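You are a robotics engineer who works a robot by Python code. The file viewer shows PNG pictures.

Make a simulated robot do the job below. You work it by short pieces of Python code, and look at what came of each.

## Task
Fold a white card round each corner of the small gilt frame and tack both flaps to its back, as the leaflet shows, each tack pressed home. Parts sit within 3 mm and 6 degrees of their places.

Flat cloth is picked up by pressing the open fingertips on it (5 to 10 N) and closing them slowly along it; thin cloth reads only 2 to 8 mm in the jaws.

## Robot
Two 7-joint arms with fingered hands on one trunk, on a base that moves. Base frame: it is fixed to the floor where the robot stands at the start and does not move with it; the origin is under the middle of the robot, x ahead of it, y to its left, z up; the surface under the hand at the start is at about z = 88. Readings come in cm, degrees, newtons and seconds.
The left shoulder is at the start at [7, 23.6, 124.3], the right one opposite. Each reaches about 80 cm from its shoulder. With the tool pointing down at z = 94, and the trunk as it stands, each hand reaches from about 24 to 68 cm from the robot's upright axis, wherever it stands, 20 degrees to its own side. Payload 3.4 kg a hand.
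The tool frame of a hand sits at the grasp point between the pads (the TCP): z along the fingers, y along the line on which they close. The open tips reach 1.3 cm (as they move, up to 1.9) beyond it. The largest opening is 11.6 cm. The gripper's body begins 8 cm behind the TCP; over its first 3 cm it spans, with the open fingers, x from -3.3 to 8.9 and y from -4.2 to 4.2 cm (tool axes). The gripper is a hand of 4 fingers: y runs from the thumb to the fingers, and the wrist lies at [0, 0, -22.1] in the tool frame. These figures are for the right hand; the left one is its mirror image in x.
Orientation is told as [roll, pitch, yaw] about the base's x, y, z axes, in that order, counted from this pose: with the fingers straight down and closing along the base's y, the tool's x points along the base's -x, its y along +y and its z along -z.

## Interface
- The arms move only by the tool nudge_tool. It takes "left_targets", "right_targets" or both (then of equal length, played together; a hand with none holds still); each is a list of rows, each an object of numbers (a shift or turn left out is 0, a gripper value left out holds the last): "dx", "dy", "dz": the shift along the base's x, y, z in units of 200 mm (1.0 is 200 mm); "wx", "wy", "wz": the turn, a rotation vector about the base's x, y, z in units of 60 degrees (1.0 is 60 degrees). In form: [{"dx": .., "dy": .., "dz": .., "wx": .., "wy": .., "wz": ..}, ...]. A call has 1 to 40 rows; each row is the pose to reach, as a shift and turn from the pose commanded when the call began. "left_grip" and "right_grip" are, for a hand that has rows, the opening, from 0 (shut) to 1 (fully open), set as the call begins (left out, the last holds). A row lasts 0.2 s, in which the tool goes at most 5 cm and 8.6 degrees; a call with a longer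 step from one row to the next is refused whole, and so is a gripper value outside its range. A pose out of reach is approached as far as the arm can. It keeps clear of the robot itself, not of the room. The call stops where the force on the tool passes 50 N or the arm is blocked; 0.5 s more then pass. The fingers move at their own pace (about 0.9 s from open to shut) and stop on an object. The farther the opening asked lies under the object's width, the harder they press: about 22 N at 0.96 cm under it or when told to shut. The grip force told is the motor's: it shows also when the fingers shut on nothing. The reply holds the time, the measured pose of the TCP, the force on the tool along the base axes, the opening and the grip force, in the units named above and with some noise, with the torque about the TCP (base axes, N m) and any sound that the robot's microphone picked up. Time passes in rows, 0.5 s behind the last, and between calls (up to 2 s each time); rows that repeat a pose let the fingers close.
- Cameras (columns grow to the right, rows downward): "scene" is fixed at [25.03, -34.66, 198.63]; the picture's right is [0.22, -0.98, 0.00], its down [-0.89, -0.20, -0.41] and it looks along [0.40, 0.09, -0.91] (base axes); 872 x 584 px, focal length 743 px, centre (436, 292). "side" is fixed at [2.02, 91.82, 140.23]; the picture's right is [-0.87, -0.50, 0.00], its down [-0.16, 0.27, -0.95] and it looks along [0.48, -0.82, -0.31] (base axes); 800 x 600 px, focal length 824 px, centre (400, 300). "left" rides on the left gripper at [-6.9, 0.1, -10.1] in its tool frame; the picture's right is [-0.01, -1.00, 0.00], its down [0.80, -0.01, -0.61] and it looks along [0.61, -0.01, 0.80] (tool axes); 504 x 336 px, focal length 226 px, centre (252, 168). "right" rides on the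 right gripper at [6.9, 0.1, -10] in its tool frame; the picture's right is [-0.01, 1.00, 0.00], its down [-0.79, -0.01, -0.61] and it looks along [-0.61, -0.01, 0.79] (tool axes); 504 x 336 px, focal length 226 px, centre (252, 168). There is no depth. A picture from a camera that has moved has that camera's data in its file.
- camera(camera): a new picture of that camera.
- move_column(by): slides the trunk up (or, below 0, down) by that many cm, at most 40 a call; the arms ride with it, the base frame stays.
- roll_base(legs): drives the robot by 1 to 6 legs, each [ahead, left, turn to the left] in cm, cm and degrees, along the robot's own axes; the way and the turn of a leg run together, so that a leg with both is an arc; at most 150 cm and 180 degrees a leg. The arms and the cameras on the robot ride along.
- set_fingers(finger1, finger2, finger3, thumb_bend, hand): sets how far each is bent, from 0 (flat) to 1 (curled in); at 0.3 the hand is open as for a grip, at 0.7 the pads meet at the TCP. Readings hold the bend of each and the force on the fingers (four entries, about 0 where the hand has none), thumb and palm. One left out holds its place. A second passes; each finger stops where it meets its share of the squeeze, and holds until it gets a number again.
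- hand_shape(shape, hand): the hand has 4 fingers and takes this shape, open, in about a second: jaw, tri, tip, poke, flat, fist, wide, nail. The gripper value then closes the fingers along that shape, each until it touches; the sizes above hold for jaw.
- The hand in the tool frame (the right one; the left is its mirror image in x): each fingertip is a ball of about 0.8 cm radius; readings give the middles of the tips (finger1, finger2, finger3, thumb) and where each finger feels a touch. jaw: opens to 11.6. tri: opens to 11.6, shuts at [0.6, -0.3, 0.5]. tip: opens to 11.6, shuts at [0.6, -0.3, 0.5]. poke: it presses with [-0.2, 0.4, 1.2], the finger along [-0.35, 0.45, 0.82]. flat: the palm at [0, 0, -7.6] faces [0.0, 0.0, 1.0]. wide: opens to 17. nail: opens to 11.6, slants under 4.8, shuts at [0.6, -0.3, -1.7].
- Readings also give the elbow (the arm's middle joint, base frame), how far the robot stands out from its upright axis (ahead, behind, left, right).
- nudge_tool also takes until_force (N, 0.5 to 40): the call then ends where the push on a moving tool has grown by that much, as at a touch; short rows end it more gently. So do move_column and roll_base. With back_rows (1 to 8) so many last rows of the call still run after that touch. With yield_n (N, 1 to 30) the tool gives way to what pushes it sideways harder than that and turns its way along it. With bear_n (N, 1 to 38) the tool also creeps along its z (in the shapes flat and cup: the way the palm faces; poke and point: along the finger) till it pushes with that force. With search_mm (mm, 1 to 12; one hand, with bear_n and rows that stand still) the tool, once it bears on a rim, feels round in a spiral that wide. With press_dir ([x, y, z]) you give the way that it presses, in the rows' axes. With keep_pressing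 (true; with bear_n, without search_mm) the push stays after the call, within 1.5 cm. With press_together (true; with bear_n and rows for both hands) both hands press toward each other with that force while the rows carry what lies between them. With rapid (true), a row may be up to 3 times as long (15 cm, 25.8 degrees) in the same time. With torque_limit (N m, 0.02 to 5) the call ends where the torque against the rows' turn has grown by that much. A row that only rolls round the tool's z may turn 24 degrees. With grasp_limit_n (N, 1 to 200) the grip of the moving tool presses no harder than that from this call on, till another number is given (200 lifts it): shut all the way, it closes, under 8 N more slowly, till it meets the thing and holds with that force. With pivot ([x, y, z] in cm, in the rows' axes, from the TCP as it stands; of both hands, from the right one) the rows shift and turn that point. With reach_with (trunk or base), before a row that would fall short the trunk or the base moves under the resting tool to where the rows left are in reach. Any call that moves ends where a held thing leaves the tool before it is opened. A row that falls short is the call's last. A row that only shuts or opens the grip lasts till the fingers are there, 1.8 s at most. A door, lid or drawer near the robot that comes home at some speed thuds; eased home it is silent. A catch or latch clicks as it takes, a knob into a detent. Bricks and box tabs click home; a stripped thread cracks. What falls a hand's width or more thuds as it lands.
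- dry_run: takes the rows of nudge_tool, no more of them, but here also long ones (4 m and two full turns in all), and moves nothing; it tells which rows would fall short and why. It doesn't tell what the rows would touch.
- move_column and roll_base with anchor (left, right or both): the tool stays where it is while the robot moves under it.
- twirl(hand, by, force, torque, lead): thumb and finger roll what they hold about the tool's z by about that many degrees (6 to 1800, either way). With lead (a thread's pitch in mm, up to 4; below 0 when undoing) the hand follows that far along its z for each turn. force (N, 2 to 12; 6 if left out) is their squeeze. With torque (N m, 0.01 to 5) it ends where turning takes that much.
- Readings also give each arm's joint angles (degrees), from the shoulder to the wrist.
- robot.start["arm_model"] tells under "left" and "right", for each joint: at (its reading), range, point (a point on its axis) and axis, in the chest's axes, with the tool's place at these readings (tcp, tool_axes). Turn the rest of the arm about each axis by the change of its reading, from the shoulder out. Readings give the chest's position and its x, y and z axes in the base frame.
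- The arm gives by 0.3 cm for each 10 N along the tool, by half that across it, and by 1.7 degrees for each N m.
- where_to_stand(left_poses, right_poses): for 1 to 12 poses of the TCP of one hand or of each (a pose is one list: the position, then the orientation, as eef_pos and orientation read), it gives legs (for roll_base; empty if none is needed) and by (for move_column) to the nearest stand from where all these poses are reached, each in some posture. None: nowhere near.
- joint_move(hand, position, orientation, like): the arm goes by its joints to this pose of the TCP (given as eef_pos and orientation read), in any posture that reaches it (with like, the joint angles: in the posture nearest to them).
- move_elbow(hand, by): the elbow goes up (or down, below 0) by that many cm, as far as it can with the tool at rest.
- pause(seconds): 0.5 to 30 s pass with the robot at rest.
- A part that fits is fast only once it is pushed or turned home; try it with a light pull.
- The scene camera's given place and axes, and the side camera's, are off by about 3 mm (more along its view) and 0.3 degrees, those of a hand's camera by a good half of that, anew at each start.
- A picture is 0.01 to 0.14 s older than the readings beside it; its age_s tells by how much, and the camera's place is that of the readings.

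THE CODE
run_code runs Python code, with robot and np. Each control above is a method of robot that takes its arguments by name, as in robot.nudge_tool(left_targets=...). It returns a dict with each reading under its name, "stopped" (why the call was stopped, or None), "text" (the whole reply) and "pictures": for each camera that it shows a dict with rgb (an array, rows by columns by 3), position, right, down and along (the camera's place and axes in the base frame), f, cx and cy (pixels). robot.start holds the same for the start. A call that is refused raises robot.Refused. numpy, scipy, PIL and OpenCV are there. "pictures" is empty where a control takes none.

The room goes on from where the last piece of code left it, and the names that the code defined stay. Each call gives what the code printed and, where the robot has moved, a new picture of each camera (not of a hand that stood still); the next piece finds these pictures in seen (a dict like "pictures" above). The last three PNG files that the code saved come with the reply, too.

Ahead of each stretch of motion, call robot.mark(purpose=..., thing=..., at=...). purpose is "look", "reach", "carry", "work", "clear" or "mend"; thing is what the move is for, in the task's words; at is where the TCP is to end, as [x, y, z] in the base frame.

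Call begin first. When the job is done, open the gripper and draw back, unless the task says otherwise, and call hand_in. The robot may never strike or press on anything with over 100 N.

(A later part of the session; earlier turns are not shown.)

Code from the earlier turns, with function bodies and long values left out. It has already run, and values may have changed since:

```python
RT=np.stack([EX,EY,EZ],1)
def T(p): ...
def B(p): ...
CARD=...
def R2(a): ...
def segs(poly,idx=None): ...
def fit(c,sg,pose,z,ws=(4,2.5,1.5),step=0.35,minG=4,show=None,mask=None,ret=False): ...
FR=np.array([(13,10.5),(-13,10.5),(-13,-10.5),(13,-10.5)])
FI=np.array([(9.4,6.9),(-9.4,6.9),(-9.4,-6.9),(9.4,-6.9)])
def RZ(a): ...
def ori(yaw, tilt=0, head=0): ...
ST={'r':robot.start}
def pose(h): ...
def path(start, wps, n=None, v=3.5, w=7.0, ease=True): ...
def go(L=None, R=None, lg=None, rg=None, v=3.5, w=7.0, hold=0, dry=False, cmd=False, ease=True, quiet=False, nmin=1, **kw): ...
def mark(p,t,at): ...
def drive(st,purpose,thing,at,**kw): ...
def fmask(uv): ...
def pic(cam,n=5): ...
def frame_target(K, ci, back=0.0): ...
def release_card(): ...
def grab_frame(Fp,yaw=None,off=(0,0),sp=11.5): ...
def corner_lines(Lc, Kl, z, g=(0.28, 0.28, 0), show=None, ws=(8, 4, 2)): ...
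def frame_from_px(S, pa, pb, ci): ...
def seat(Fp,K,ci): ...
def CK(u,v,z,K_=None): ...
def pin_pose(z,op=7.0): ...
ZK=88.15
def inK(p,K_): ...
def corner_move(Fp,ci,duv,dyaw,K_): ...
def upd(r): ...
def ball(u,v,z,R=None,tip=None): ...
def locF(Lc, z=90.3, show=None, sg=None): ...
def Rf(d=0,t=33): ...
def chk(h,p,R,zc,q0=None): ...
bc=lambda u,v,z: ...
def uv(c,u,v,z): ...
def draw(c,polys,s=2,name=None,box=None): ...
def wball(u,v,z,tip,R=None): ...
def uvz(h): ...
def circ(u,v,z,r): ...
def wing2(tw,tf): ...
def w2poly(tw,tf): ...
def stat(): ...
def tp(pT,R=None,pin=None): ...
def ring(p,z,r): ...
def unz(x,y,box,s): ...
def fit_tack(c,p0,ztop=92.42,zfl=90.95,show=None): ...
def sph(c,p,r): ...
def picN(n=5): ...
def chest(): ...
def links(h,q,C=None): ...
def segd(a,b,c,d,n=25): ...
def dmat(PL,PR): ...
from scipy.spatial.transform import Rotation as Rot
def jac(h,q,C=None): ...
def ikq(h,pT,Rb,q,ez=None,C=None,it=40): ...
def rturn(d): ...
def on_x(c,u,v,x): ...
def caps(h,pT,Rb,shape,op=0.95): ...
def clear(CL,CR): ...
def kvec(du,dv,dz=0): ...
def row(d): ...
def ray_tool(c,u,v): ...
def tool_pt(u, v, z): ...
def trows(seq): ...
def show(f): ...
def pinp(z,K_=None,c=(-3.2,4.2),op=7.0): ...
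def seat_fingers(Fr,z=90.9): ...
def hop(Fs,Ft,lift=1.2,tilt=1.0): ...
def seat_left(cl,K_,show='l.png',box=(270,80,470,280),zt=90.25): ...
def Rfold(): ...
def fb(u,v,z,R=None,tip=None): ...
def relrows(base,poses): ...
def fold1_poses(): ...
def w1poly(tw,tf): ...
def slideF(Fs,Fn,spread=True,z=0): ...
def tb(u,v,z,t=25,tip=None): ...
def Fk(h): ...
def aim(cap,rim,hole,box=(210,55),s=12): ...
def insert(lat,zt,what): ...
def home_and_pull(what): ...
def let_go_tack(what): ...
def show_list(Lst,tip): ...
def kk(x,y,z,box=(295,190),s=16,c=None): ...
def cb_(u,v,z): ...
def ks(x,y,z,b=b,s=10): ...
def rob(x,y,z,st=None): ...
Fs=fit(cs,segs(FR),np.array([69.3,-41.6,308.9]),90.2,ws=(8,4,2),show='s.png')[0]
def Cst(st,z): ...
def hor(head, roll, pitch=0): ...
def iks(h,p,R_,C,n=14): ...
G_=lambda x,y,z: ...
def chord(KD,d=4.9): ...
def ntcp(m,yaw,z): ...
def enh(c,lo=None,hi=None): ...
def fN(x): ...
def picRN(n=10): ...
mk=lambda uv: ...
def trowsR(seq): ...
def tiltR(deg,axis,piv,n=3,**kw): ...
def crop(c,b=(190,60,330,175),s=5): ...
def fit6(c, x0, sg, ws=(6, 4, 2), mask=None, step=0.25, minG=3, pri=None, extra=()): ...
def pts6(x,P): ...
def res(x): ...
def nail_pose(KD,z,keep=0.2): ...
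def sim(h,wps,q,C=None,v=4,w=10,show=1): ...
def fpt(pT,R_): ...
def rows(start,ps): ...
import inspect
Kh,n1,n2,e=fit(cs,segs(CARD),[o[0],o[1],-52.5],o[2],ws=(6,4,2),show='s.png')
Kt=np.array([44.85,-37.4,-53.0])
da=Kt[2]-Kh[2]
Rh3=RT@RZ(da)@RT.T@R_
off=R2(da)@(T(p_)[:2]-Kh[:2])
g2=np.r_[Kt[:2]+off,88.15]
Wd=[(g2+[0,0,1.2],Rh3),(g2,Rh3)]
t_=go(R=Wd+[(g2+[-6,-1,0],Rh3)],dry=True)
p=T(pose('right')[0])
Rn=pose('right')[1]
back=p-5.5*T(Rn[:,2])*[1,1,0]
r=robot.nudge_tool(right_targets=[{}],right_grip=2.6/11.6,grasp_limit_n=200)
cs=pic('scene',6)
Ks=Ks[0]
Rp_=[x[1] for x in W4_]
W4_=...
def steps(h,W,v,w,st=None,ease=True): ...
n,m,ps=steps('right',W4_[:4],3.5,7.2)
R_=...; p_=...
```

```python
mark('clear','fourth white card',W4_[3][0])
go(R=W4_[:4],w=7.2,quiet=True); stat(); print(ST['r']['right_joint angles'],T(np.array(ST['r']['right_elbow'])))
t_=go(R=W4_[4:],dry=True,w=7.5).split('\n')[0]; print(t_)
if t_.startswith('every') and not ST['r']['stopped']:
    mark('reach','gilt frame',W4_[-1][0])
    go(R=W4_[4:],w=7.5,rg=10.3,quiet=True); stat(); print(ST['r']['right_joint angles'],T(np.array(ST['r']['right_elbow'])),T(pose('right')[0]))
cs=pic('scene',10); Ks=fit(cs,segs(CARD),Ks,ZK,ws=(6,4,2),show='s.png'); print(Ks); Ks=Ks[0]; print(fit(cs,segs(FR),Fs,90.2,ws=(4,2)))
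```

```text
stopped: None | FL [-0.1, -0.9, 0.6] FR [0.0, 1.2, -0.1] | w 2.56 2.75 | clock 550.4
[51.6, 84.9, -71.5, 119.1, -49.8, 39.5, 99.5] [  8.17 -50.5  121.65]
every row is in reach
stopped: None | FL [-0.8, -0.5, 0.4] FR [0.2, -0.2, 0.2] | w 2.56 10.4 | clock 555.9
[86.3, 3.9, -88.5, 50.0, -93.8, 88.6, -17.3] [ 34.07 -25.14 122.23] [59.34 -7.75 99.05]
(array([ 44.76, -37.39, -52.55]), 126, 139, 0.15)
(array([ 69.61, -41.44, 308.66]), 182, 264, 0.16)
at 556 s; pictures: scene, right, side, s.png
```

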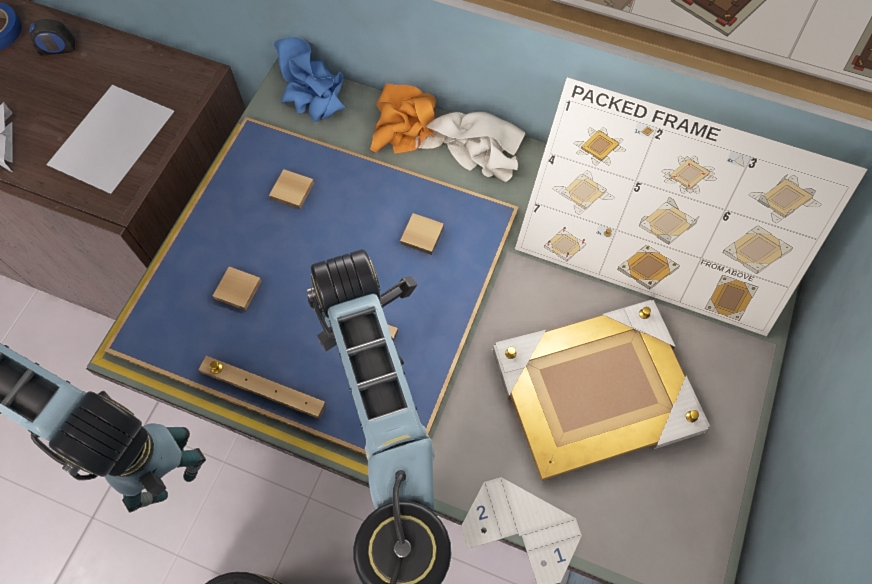

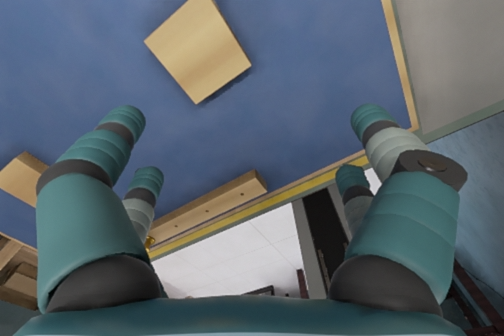

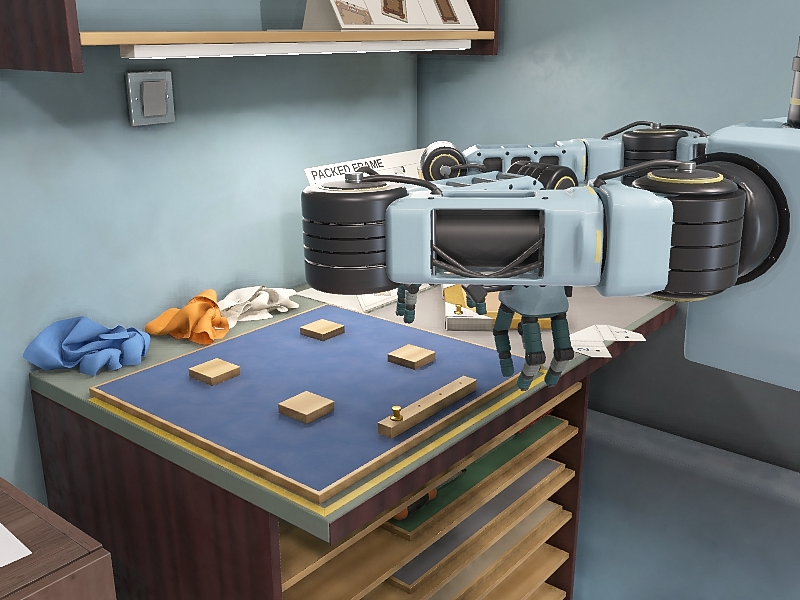

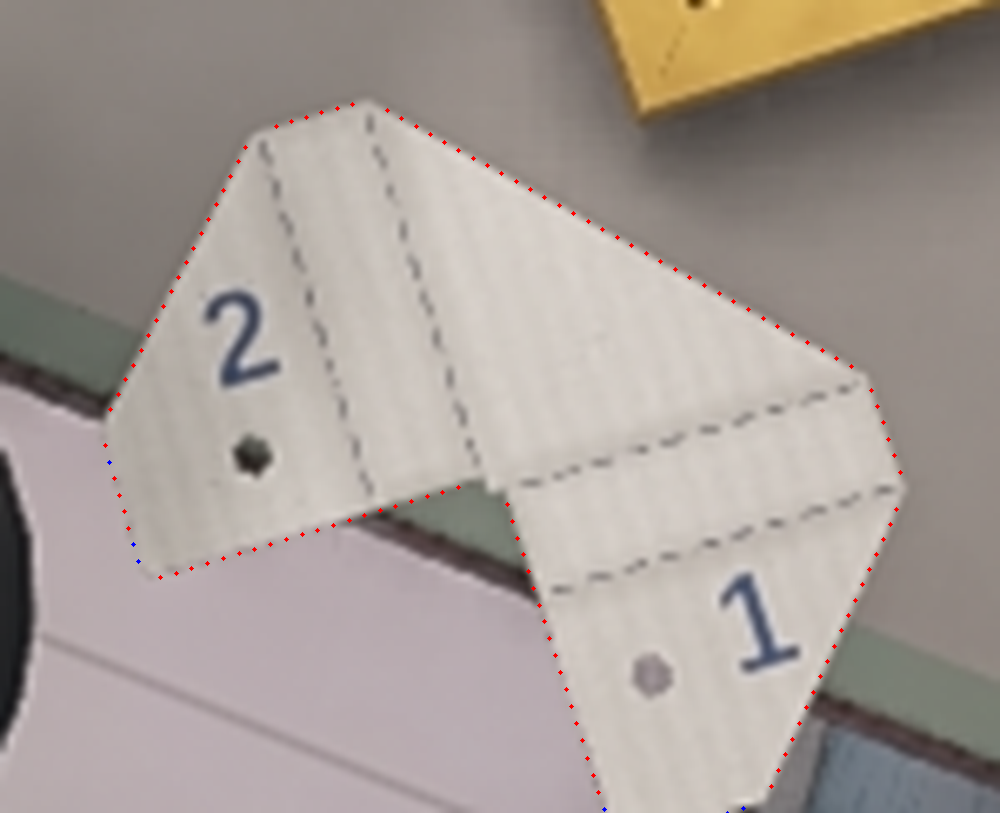

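```python
F_=(18.1,-14.7,-24.45)
r=drive(F_,'reach','gilt frame',[69.6,-41.4,99]); stat()
print(T(pose('left')[0]),T(pose('right')[0]),T(np.array(r['right_elbow'])),T(np.array(r['left_elbow'])),r['chest position'],r['left_joint angles'],r['right_joint angles'])
```

```text
t 558.2 stopped None base [15.45, -17.35, -33.2] chest z 124.08 []
left T [ 51.   -17.5  100.55] rpy [ 0.  -0.1 40.2] F [-1.3  0.3  0.1] w 2.56 gf 0.0 ff [0.0, 0.0, 0.1, 0.1, 0.1, 0.0] elbow [ 60.8  11.6 123.5] q [88.6, 46.2, -91.3, 137.0, -92.7, 89.2, 65.5]
right T [ 69.91 -41.19  98.94] rpy [  0.1   0.  129. ] F [-0.5  0.7  1. ] w 10.4 gf 0.1 ff [0.0, 0.0, 0.0, 0.0, 0.0, 0.0] elbow [ 40.2 -49.9 122.1] q [86.3, 3.8, -88.5, 49.8, -93.8, 88.5, -17.3]
stand [ 17.91 -14.8 ] -24.450000000000003
stopped: None | FL [-1.2, 0.5, 0.1] FR [-0.4, 0.8, 1.0] | w 2.56 10.4 | clock 558.2
[ 51.   -17.5  100.55] [ 69.91 -41.19  98.94] [ 40.16 -49.88 122.09] [ 60.78  11.62 123.52] [16.19, -17.56, 124.08] [88.6, 46.2, -91.3, 137.0, -92.7, 89.2, 65.5] [86.3, 3.8, -88.5, 49.8, -93.8, 88.5, -17.3]
at 558 s; pictures: scene, right, left, side
```

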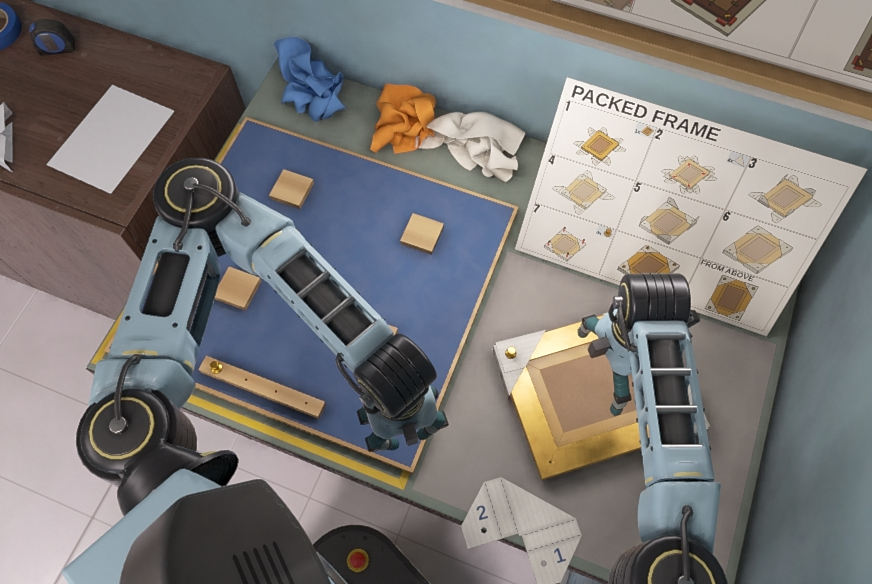

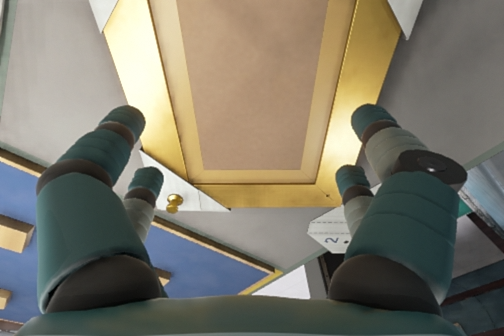

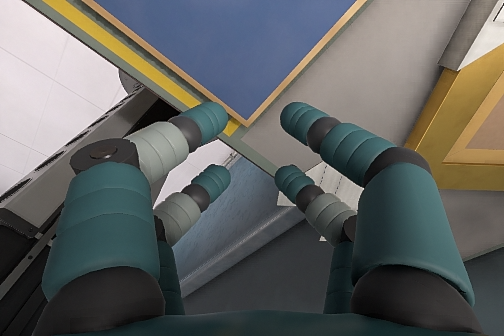

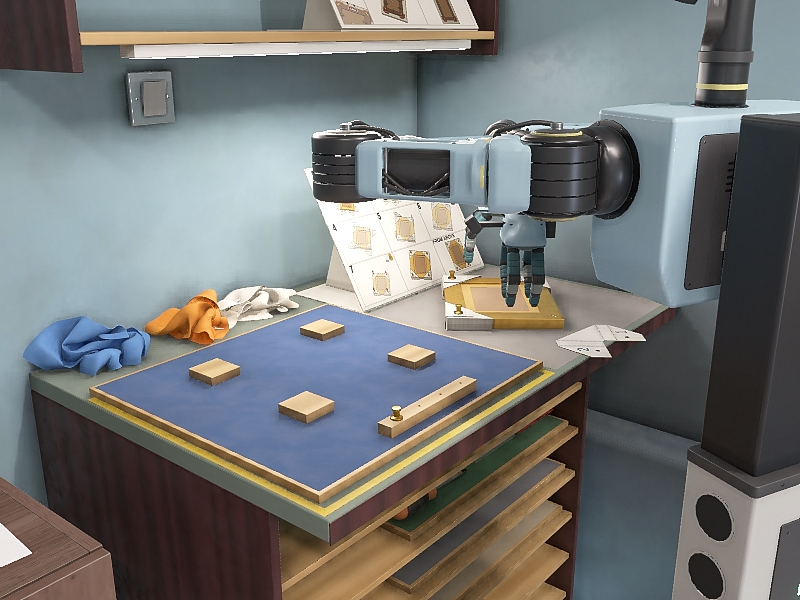

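```python
K=Ks.copy(); Fs=np.array([69.61,-41.44,308.6])
cr=pic('right'); f_=fit(cr,segs(FR)+segs(FI),Fs,90.3,ws=(8,4,2),mask=fmask,show='r.png'); print(f_); Fr=f_[0]
yR=(Fr[2]+Fs[2])/2-180
LW=[(np.array([46,-25,97.0]),ori(66)),pinp(92.3)]
RW=[(np.r_[Fr[:2],95],ori(yR)),(np.r_[Fr[:2],92.4],ori(yR))]
print(pinp(92.3)[0])
t_=go(L=LW+[pinp(89.2)],R=RW,dry=True); print(t_)
if t_.startswith('every') and np.linalg.norm(Fr[:2]-Fs[:2])<0.8:
    mark('reach','fourth white card and the frame',pinp(92.3)[0])
    go(L=LW,R=RW,lg=7.0,rg=10.3,grasp_limit_n=200,v=3.0,quiet=True); stat()
cl=pic('left'); cn=picN()
print(fit(cl,segs(CARD),K,ZK,ws=(14,8,4,2),mask=fmask,show='l.png'))
print(fit(cn,segs(CARD),K,ZK+0.1,ws=(14,8,4,2),mask=fmask))
cs=pic('scene'); print(fit(cs,segs(CARD),K,ZK,ws=(5,3,2))); print(fit(cs,segs(FR),Fs,90.2,ws=(5,3,2)))
cr=pic('right'); print(fit(cr,segs(FR)+segs(FI),Fr,90.3,ws=(8,4,2),mask=fmask,show='r.png'),T(pose('right')[0]),ST['r']['right_orientation'])
```

```text
(array([ 69.7 , -41.33, 308.83]), 177, 444, 0.18)
[ 41.89 -31.73  92.3 ]
every row is in reach
left fingertips at the last pose, as now bent (base frame): [[35.1, -35.2, 88.8], [33.9, -38.8, 88.8], [37.9, -40.0, 88.8], [38.9, -36.3, 88.8]]
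right fingertips at the last pose, as now bent (base frame): [[58.2, -56.0, 91.9], [56.2, -52.8, 91.9], [66.5, -46.8, 91.9], [68.5, -50.1, 91.9]]
stopped: None | FL [-0.3, 0.2, 0.3] FR [-0.7, -0.5, 0.0] | w 6.91 10.4 | clock 561.2
(array([ 44.88, -37.37, -53.  ]), 98, 139, 0.2)
(array([ 44.85, -36.9 , -51.66]), 76, 139, 0.52)
(array([ 44.75, -37.39, -52.59]), 98, 139, 0.11)
(array([ 69.6 , -41.45, 308.59]), 159, 264, 0.11)
(array([ 69.82, -41.45, 308.67]), 97, 444, 0.17) [ 69.51 -41.21  92.49] [0.2, 0.0, 119.8]
at 561 s; pictures: scene, right, left, side, l.png, r.png
```

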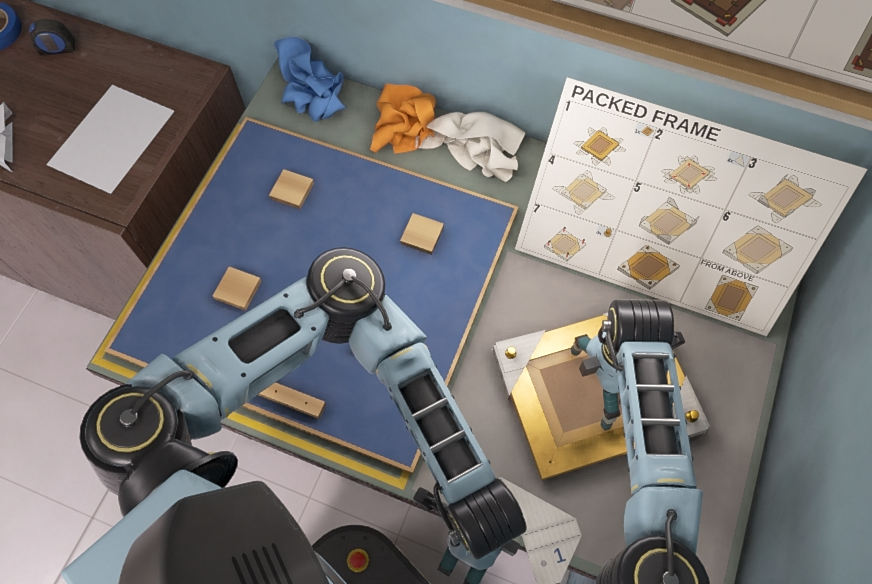

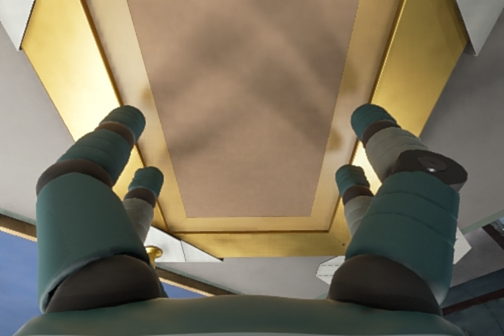

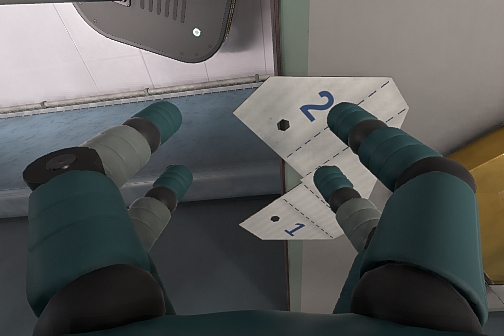

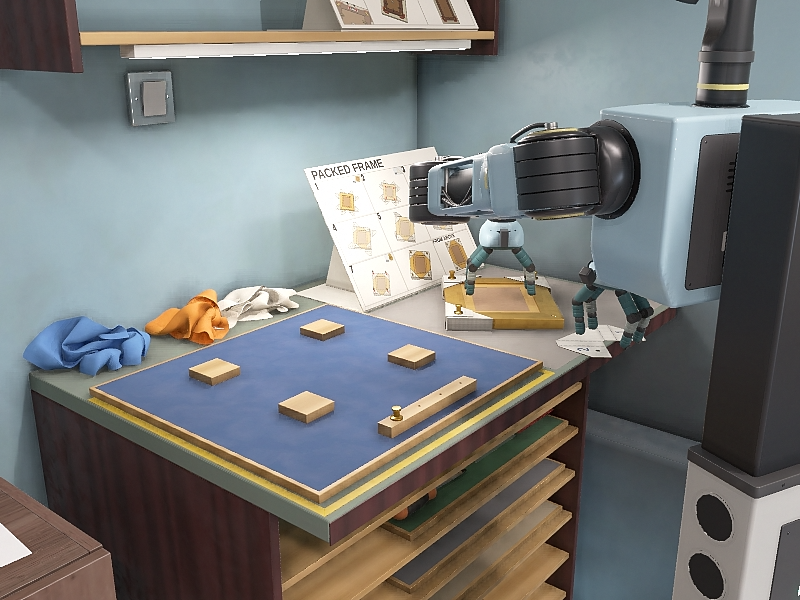

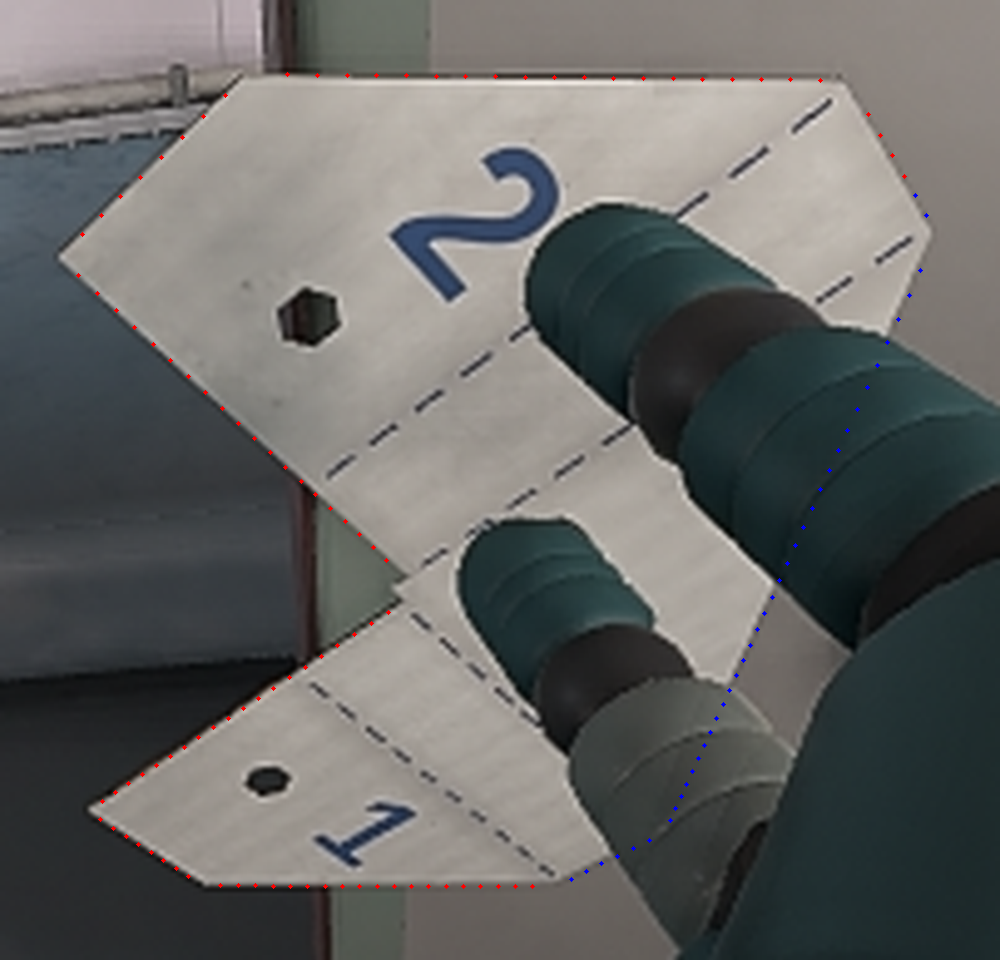

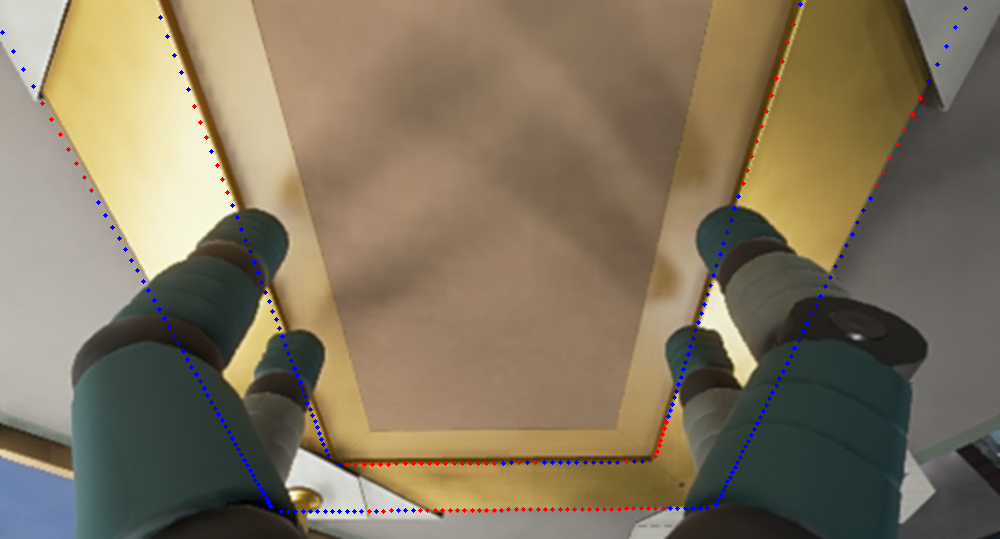

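```python
K=np.array([44.88,-37.37,-53.0]); Ks=np.array([44.76,-37.39,-52.75]); Fs=np.array([69.6,-41.45,308.6]); Fr=np.array([69.74,-41.42,128.65])
mark('work','fourth white card',pinp(89.45)[0])
go(L=[pinp(91.0),pinp(90.0)],R=[(np.r_[Fr[:2],91.6],ori(Fr[2])),(np.r_[Fr[:2],91.05],ori(Fr[2]))],v=1.0,quiet=True); stat()
if ST['r']['stopped'] is None:
    go(L=[pinp(89.1)],v=0.25,ease=False,until_force=4,quiet=True); stat()
r=ST['r']; print(uvz('left'),T(pose('left')[0]))
print(T(pose('right')[0]),r['right_orientation'],r['right_fingertips'],r.get('right_touch'),r['right_finger forces'])
cr=pic('right'); cs=pic('scene')
print(fit(cr,segs(FR)+segs(FI),Fs,90.3,ws=(12,8,4,2),mask=fmask,show='r.png'))
Fs=fit(cs,segs(FR),Fs,90.2,ws=(8,4,2))[0]; print(Fs)
print(fit(cs,segs(CARD),Ks,ZK,ws=(5,3,2)))
Ft=frame_target(Ks,2,0.15); print(Ft)
rows_,p1=hop(Fs,Ft); print(p1,robot.dry_run(right_targets=rows_)['text'])
```

```text
stopped: None | FL [1.1, -0.5, -0.9] FR [0.1, 1.0, 3.3] | w 6.91 10.4 | clock 562.7
clock: 564.3
stopped: stopped in row 5 (left hand): the force on the tool changed by as much as was asked; the commanded pose now lies on the row's line, as far along as the tool got | FL [-0.4, -1.1, 1.2] FR [0.7, -0.2, 2.8] | w 6.9 10.34 | clock 564.3
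[[-10.46  -0.43  89.13]
 [ -7.81  -3.09  89.14]
 [ -1.69   2.88  88.97]
 [ -4.53   5.64  88.98]] [ 42.14 -31.71  89.49]
[ 69.72 -41.57  91.17] [-0.3, 0.0, 119.9] [[1.87, 6.02, 0.48], [-1.97, 5.98, 0.41], [-1.86, -6.0, 0.54], [1.92, -5.85, 0.46]] [[1.91, 6.02, 1.18], [-1.86, 5.96, 1.24], [-1.93, -6.02, 1.18], [1.87, -5.88, 1.16]] [0.8, 0.6, 1.2, 0.1, 0.3, 0.1]
(array([ 69.71, -41.35, 308.58]), 91, 444, 0.09)
[ 69.61 -41.45 308.59]
(array([ 44.75, -37.38, -52.65]), 105, 139, 0.14)
[ 61.53 -41.46 -52.75]
[ 61.64 -41.58  91.17] every row is in reach
right fingertips at the last pose, as now bent (base frame): [[50.2, -55.0, 90.5], [48.4, -51.7, 90.6], [59.0, -45.9, 90.5], [60.7, -49.3, 90.5]]
at 564 s; pictures: scene, right, left, side, r.png
```

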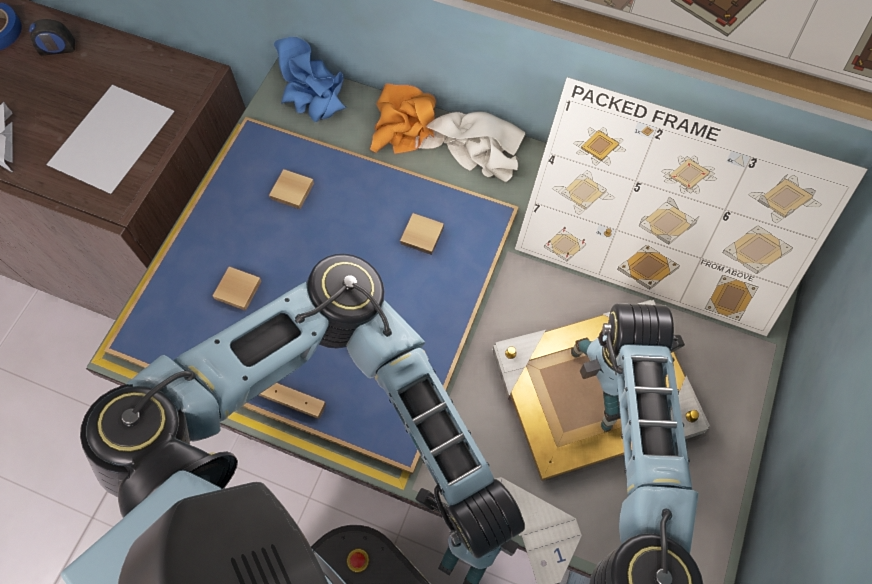

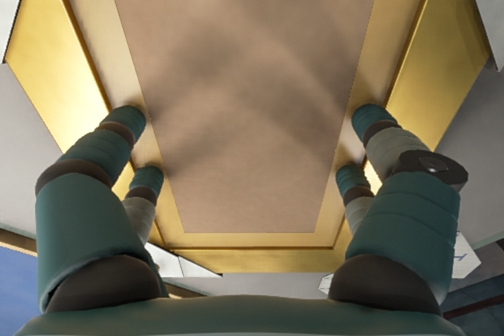

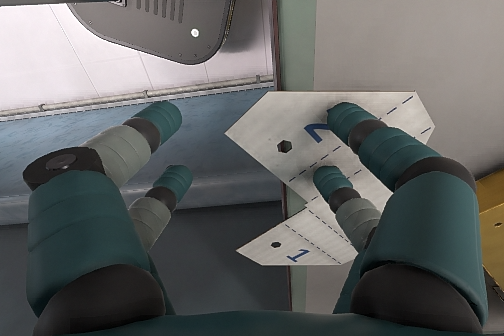

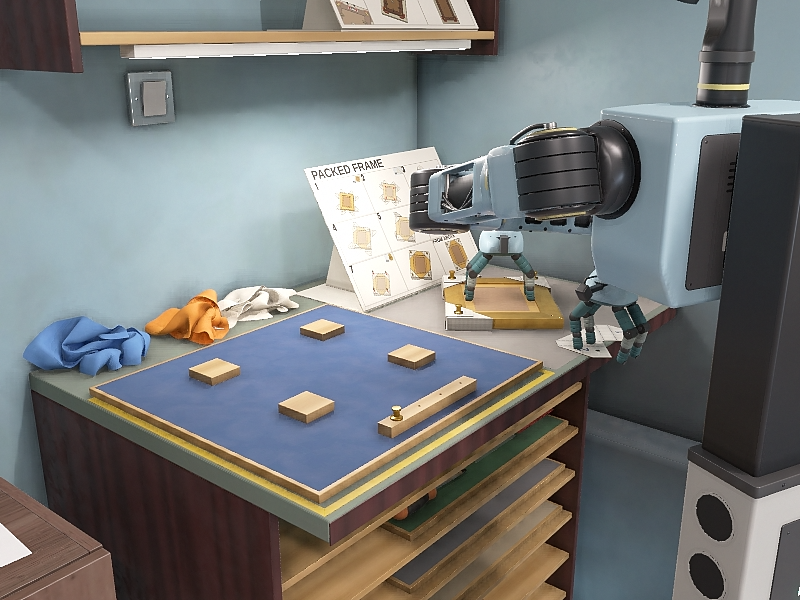

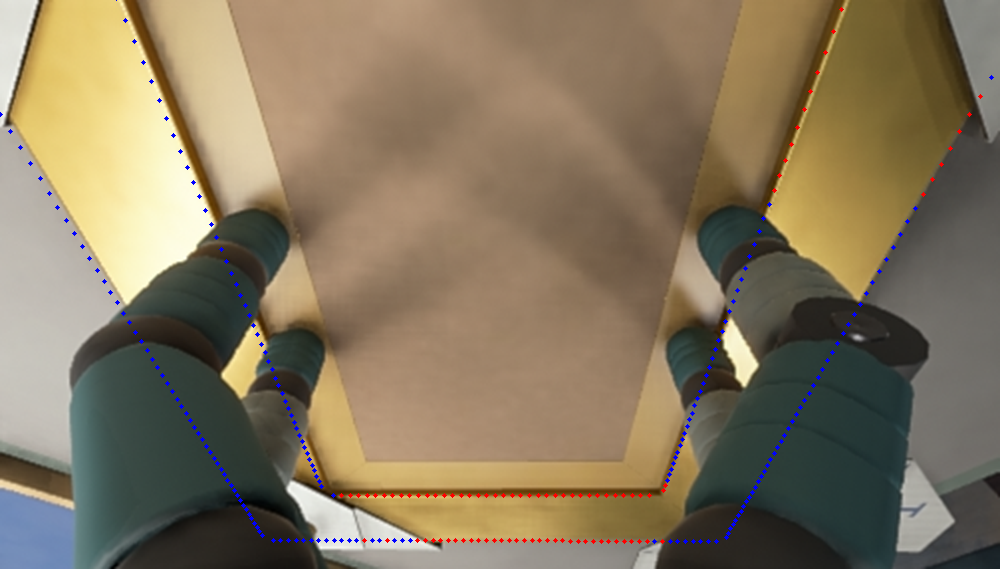

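```python
r=robot.nudge_tool(left_targets=[{}]*2,bear_n=6,keep_pressing=True); upd(r); stat()
mark('carry','gilt frame',p1)
r=robot.nudge_tool(right_targets=[row([0,0,-0.1])],right_grip=11.5/11.6); upd(r); stat(); print(r['right_finger forces'],r['right_fingertips'])
rows_,p1=hop(Fs,Ft)
r=robot.nudge_tool(right_targets=rows_); upd(r); stat()
print(T(pose('right')[0]),r['right_fingertips'],r.get('right_touch'),r['right_finger forces'],T(np.array(r['right_elbow'])))
cs=pic('scene'); cl=pic('left')
Fs=fit(cs,segs(FR),Ft,90.2,ws=(8,4,2),show='s.png')[0]; print(Fs, seat(Fs,Ks,2))
draw(cl,[],16,'l2.png',(295,190,365,270));
```

```text
stopped: None | FL [-1.0, -0.8, 5.1] FR [-0.1, -0.1, 3.1] | w 6.95 10.29 | clock 564.9
left_still pressing with: 6
stopped: None | FL [0.0, -0.2, 5.3] FR [1.8, -0.8, 6.3] | w 6.95 11.52 | clock 565.7
left_still pressing with: 6
[4.9, 8.8, 2.7, 0.0, 6.7, 0.0] [[1.83, 6.07, 0.67], [-1.87, 6.13, 0.84], [-1.9, -6.15, 0.6], [1.81, -6.22, 0.61]]
stopped: None | FL [-0.6, -0.3, 7.5] FR [2.0, 0.1, 10.0] | w 6.98 11.48 | clock 568.2
left_still pressing with: 6
[ 61.69 -41.43  91.39] [[1.84, 6.1, 0.59], [-1.89, 6.17, 0.58], [-1.9, -6.15, 0.6], [1.96, -6.16, 0.56]] [[1.9, 6.88, 1.19], [-1.79, 6.93, 1.09], [-2.0, -6.97, 1.13], [1.84, -6.99, 1.14]] [13.9, 15.8, 9.2, 0.0, 19.1, 0.0] [ 35.25 -56.46 118.73]
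[ 61.46 -41.47 -51.5 ] [0.59 0.04 1.25]
at 568 s; pictures: scene, right, side, s.png, l2.png
```

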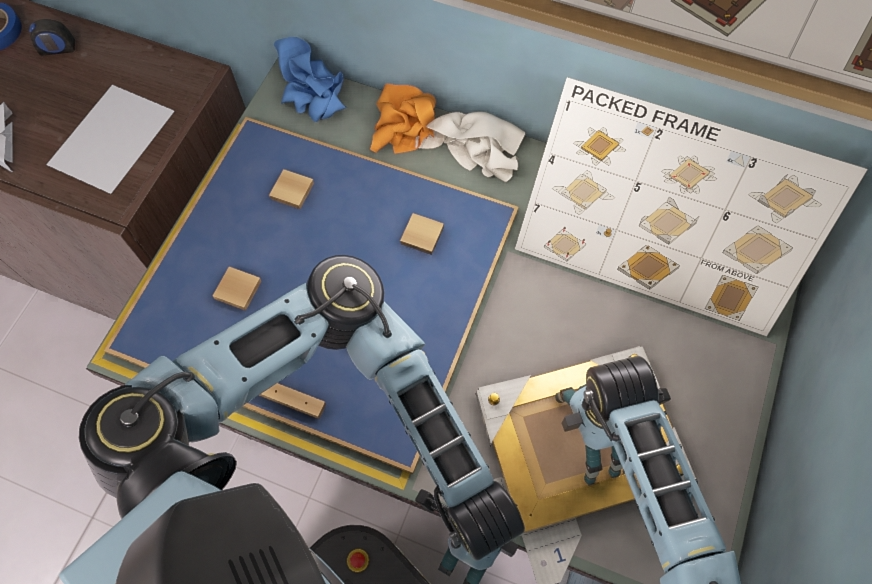

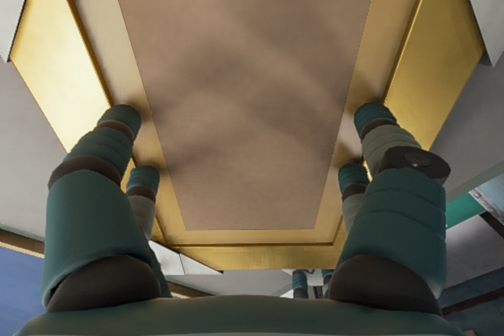

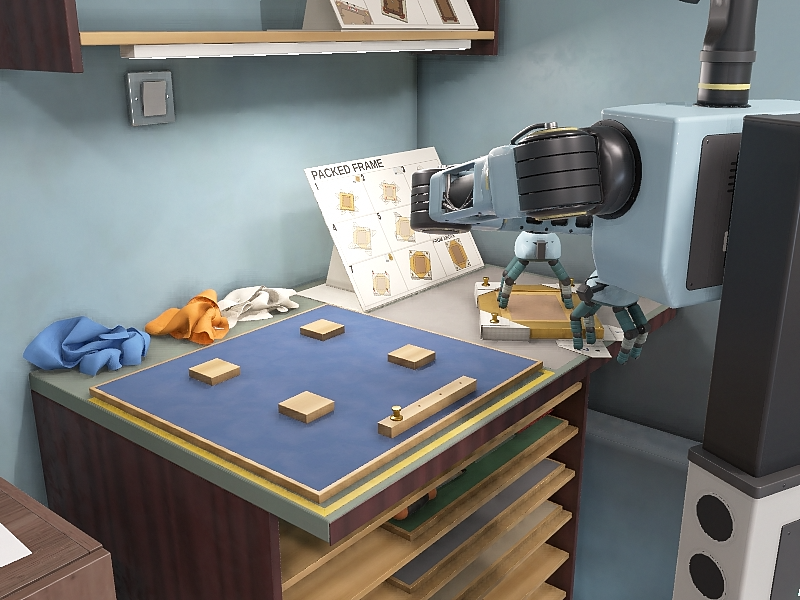

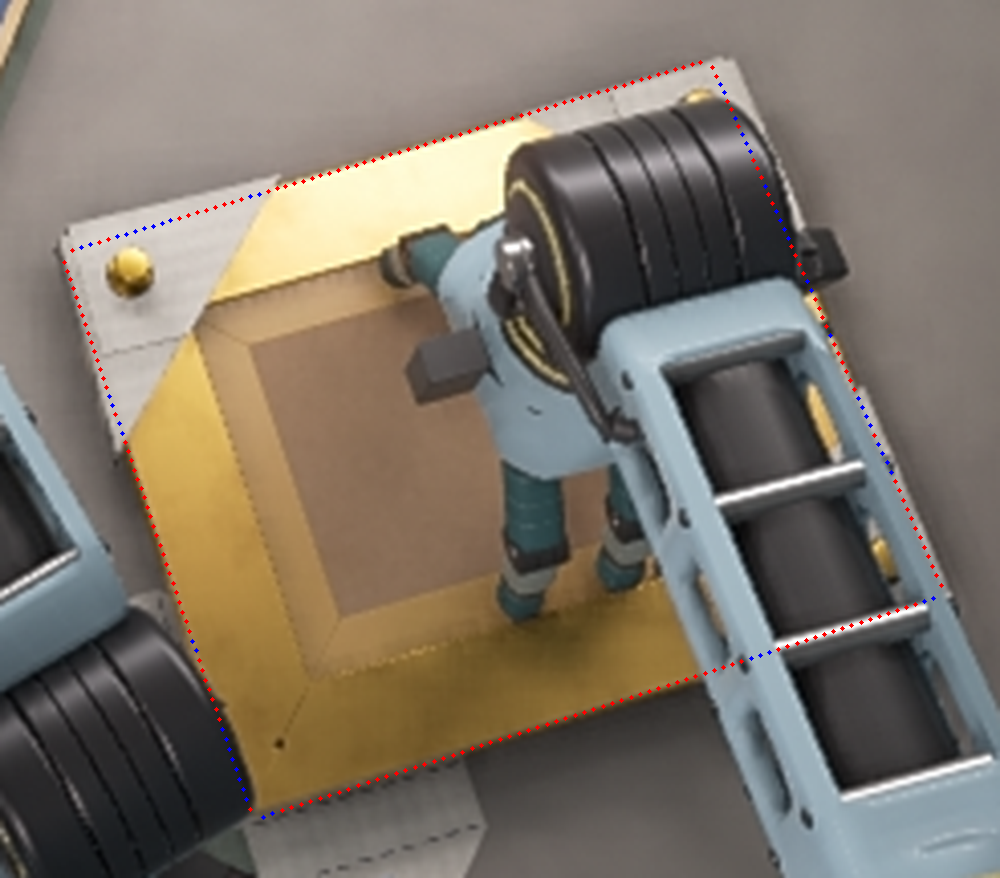

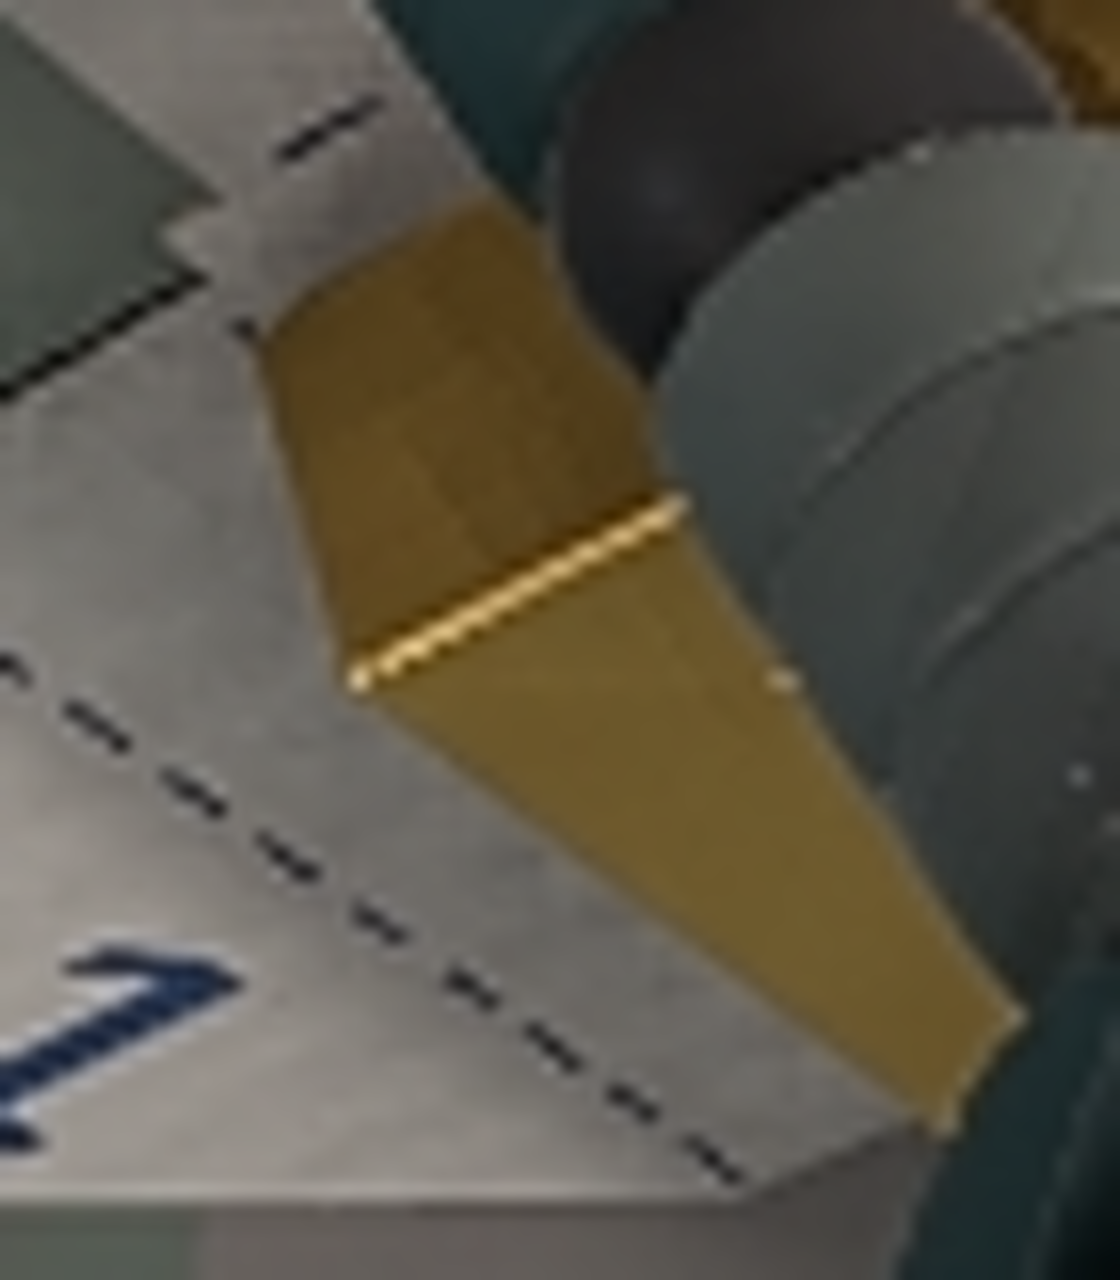

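```python
Kc=fit(cl,segs(CARD),K,ZK,ws=(6,4,2),mask=fmask); print(Kc); Kc=Kc[0]
print('crease2',kk(278,160,ZK),kk(380,98,ZK),'crease1',kk(240,325,ZK),'outer1',kk(10,660,ZK),kk(740,1185,ZK),'apex',kk(160,235,ZK))
print('bottom',kk(258,345,ZK),kk(488,198,ZK))
for z in (90.1,90.2,90.3): print(z,'top',kk(350,685,z),kk(945,1137,z),kk(688,505,z))
r=ST['r']; print(r['right_orientation'],r['right_torque'])
cs=pic('scene',10); Fs=fit(cs,segs(FR),Fs,90.2,ws=(4,2))[0]; print(Fs,seat(Fs,Ks,2),fit(cs,segs(FR)+segs(FI),Fs,90.2,ws=(3,2)))
print(frame_target(Ks,2,0.0))
```

```text
(array([ 44.8 , -37.48, -52.81]), 93, 139, 0.12)
crease2 [-0.06  0.73] [-0.05  1.25] crease1 [0.66 0.01] outer1 [ 1.79 -2.15] [ 8.38 -2.16] apex [-0.05  0.11]
bottom [ 0.82 -0.01] [0.77 1.23]
90.1 top [0.63 0.06] [5.26 0.06] [0.64 1.59]
90.2 top [0.5  0.12] [5.09 0.12] [0.51 1.64]
90.3 top [0.38 0.18] [4.91 0.18] [0.38 1.68]
[0.2, 0.2, 118.5] [-0.14, 0.25, 0.02]
[ 61.47 -41.47 -51.45] [0.61 0.03 1.3 ] (array([ 61.46, -41.46, -51.64]), 344, 444, 0.53)
[ 61.38 -41.44 -52.75]
at 568 s; pictures: none, as the robot has not moved
```

```python
cr=pic('right',8)
FG=[((-5,10.5),(5,10.5)),((-5,-10.5),(11,-10.5))]
print(FR)
def gold(ci):
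    out=[]
    for i in range(4):
        a,b=np.array(FR[i],float),np.array(FR[(i+1)%4],float); t=(b-a)/np.linalg.norm(b-a)
        out.append((a+t*(0 if i==ci else 9),b-t*(0 if (i+1)%4==ci else 9)))
    return out
print(fit(cr,gold(2)+segs(FI),Fs,90.3,ws=(8,4,2),mask=fmask,show='r.png',minG=3))
for z in (90.15,90.3): print(fit(cs,gold(2),Fs,z,ws=(3,2),show='s.png',step=0.2))
draw(cs,[([CK(.28,21,90.2,Ks),CK(.28,.28,90.2,Ks),CK(26,.28,90.2,Ks)],(255,0,0)),([CK(u,v,ZK,Ks) for u,v in CARD],(0,255,0))],6,'s2.png',(470,380,680,584));
```

```text
[[ 13.   10.5]
 [-13.   10.5]
 [-13.  -10.5]
 [ 13.  -10.5]]
(array([ 61.58, -41.19, -52.98]), 91, 289, 0.21)
(array([ 61.43, -41.48, -52.32]), 169, 188, 0.2)
(array([ 61.4 , -41.47, -52.39]), 169, 188, 0.15)
at 568 s; pictures: r.png, s.png, s2.png
```

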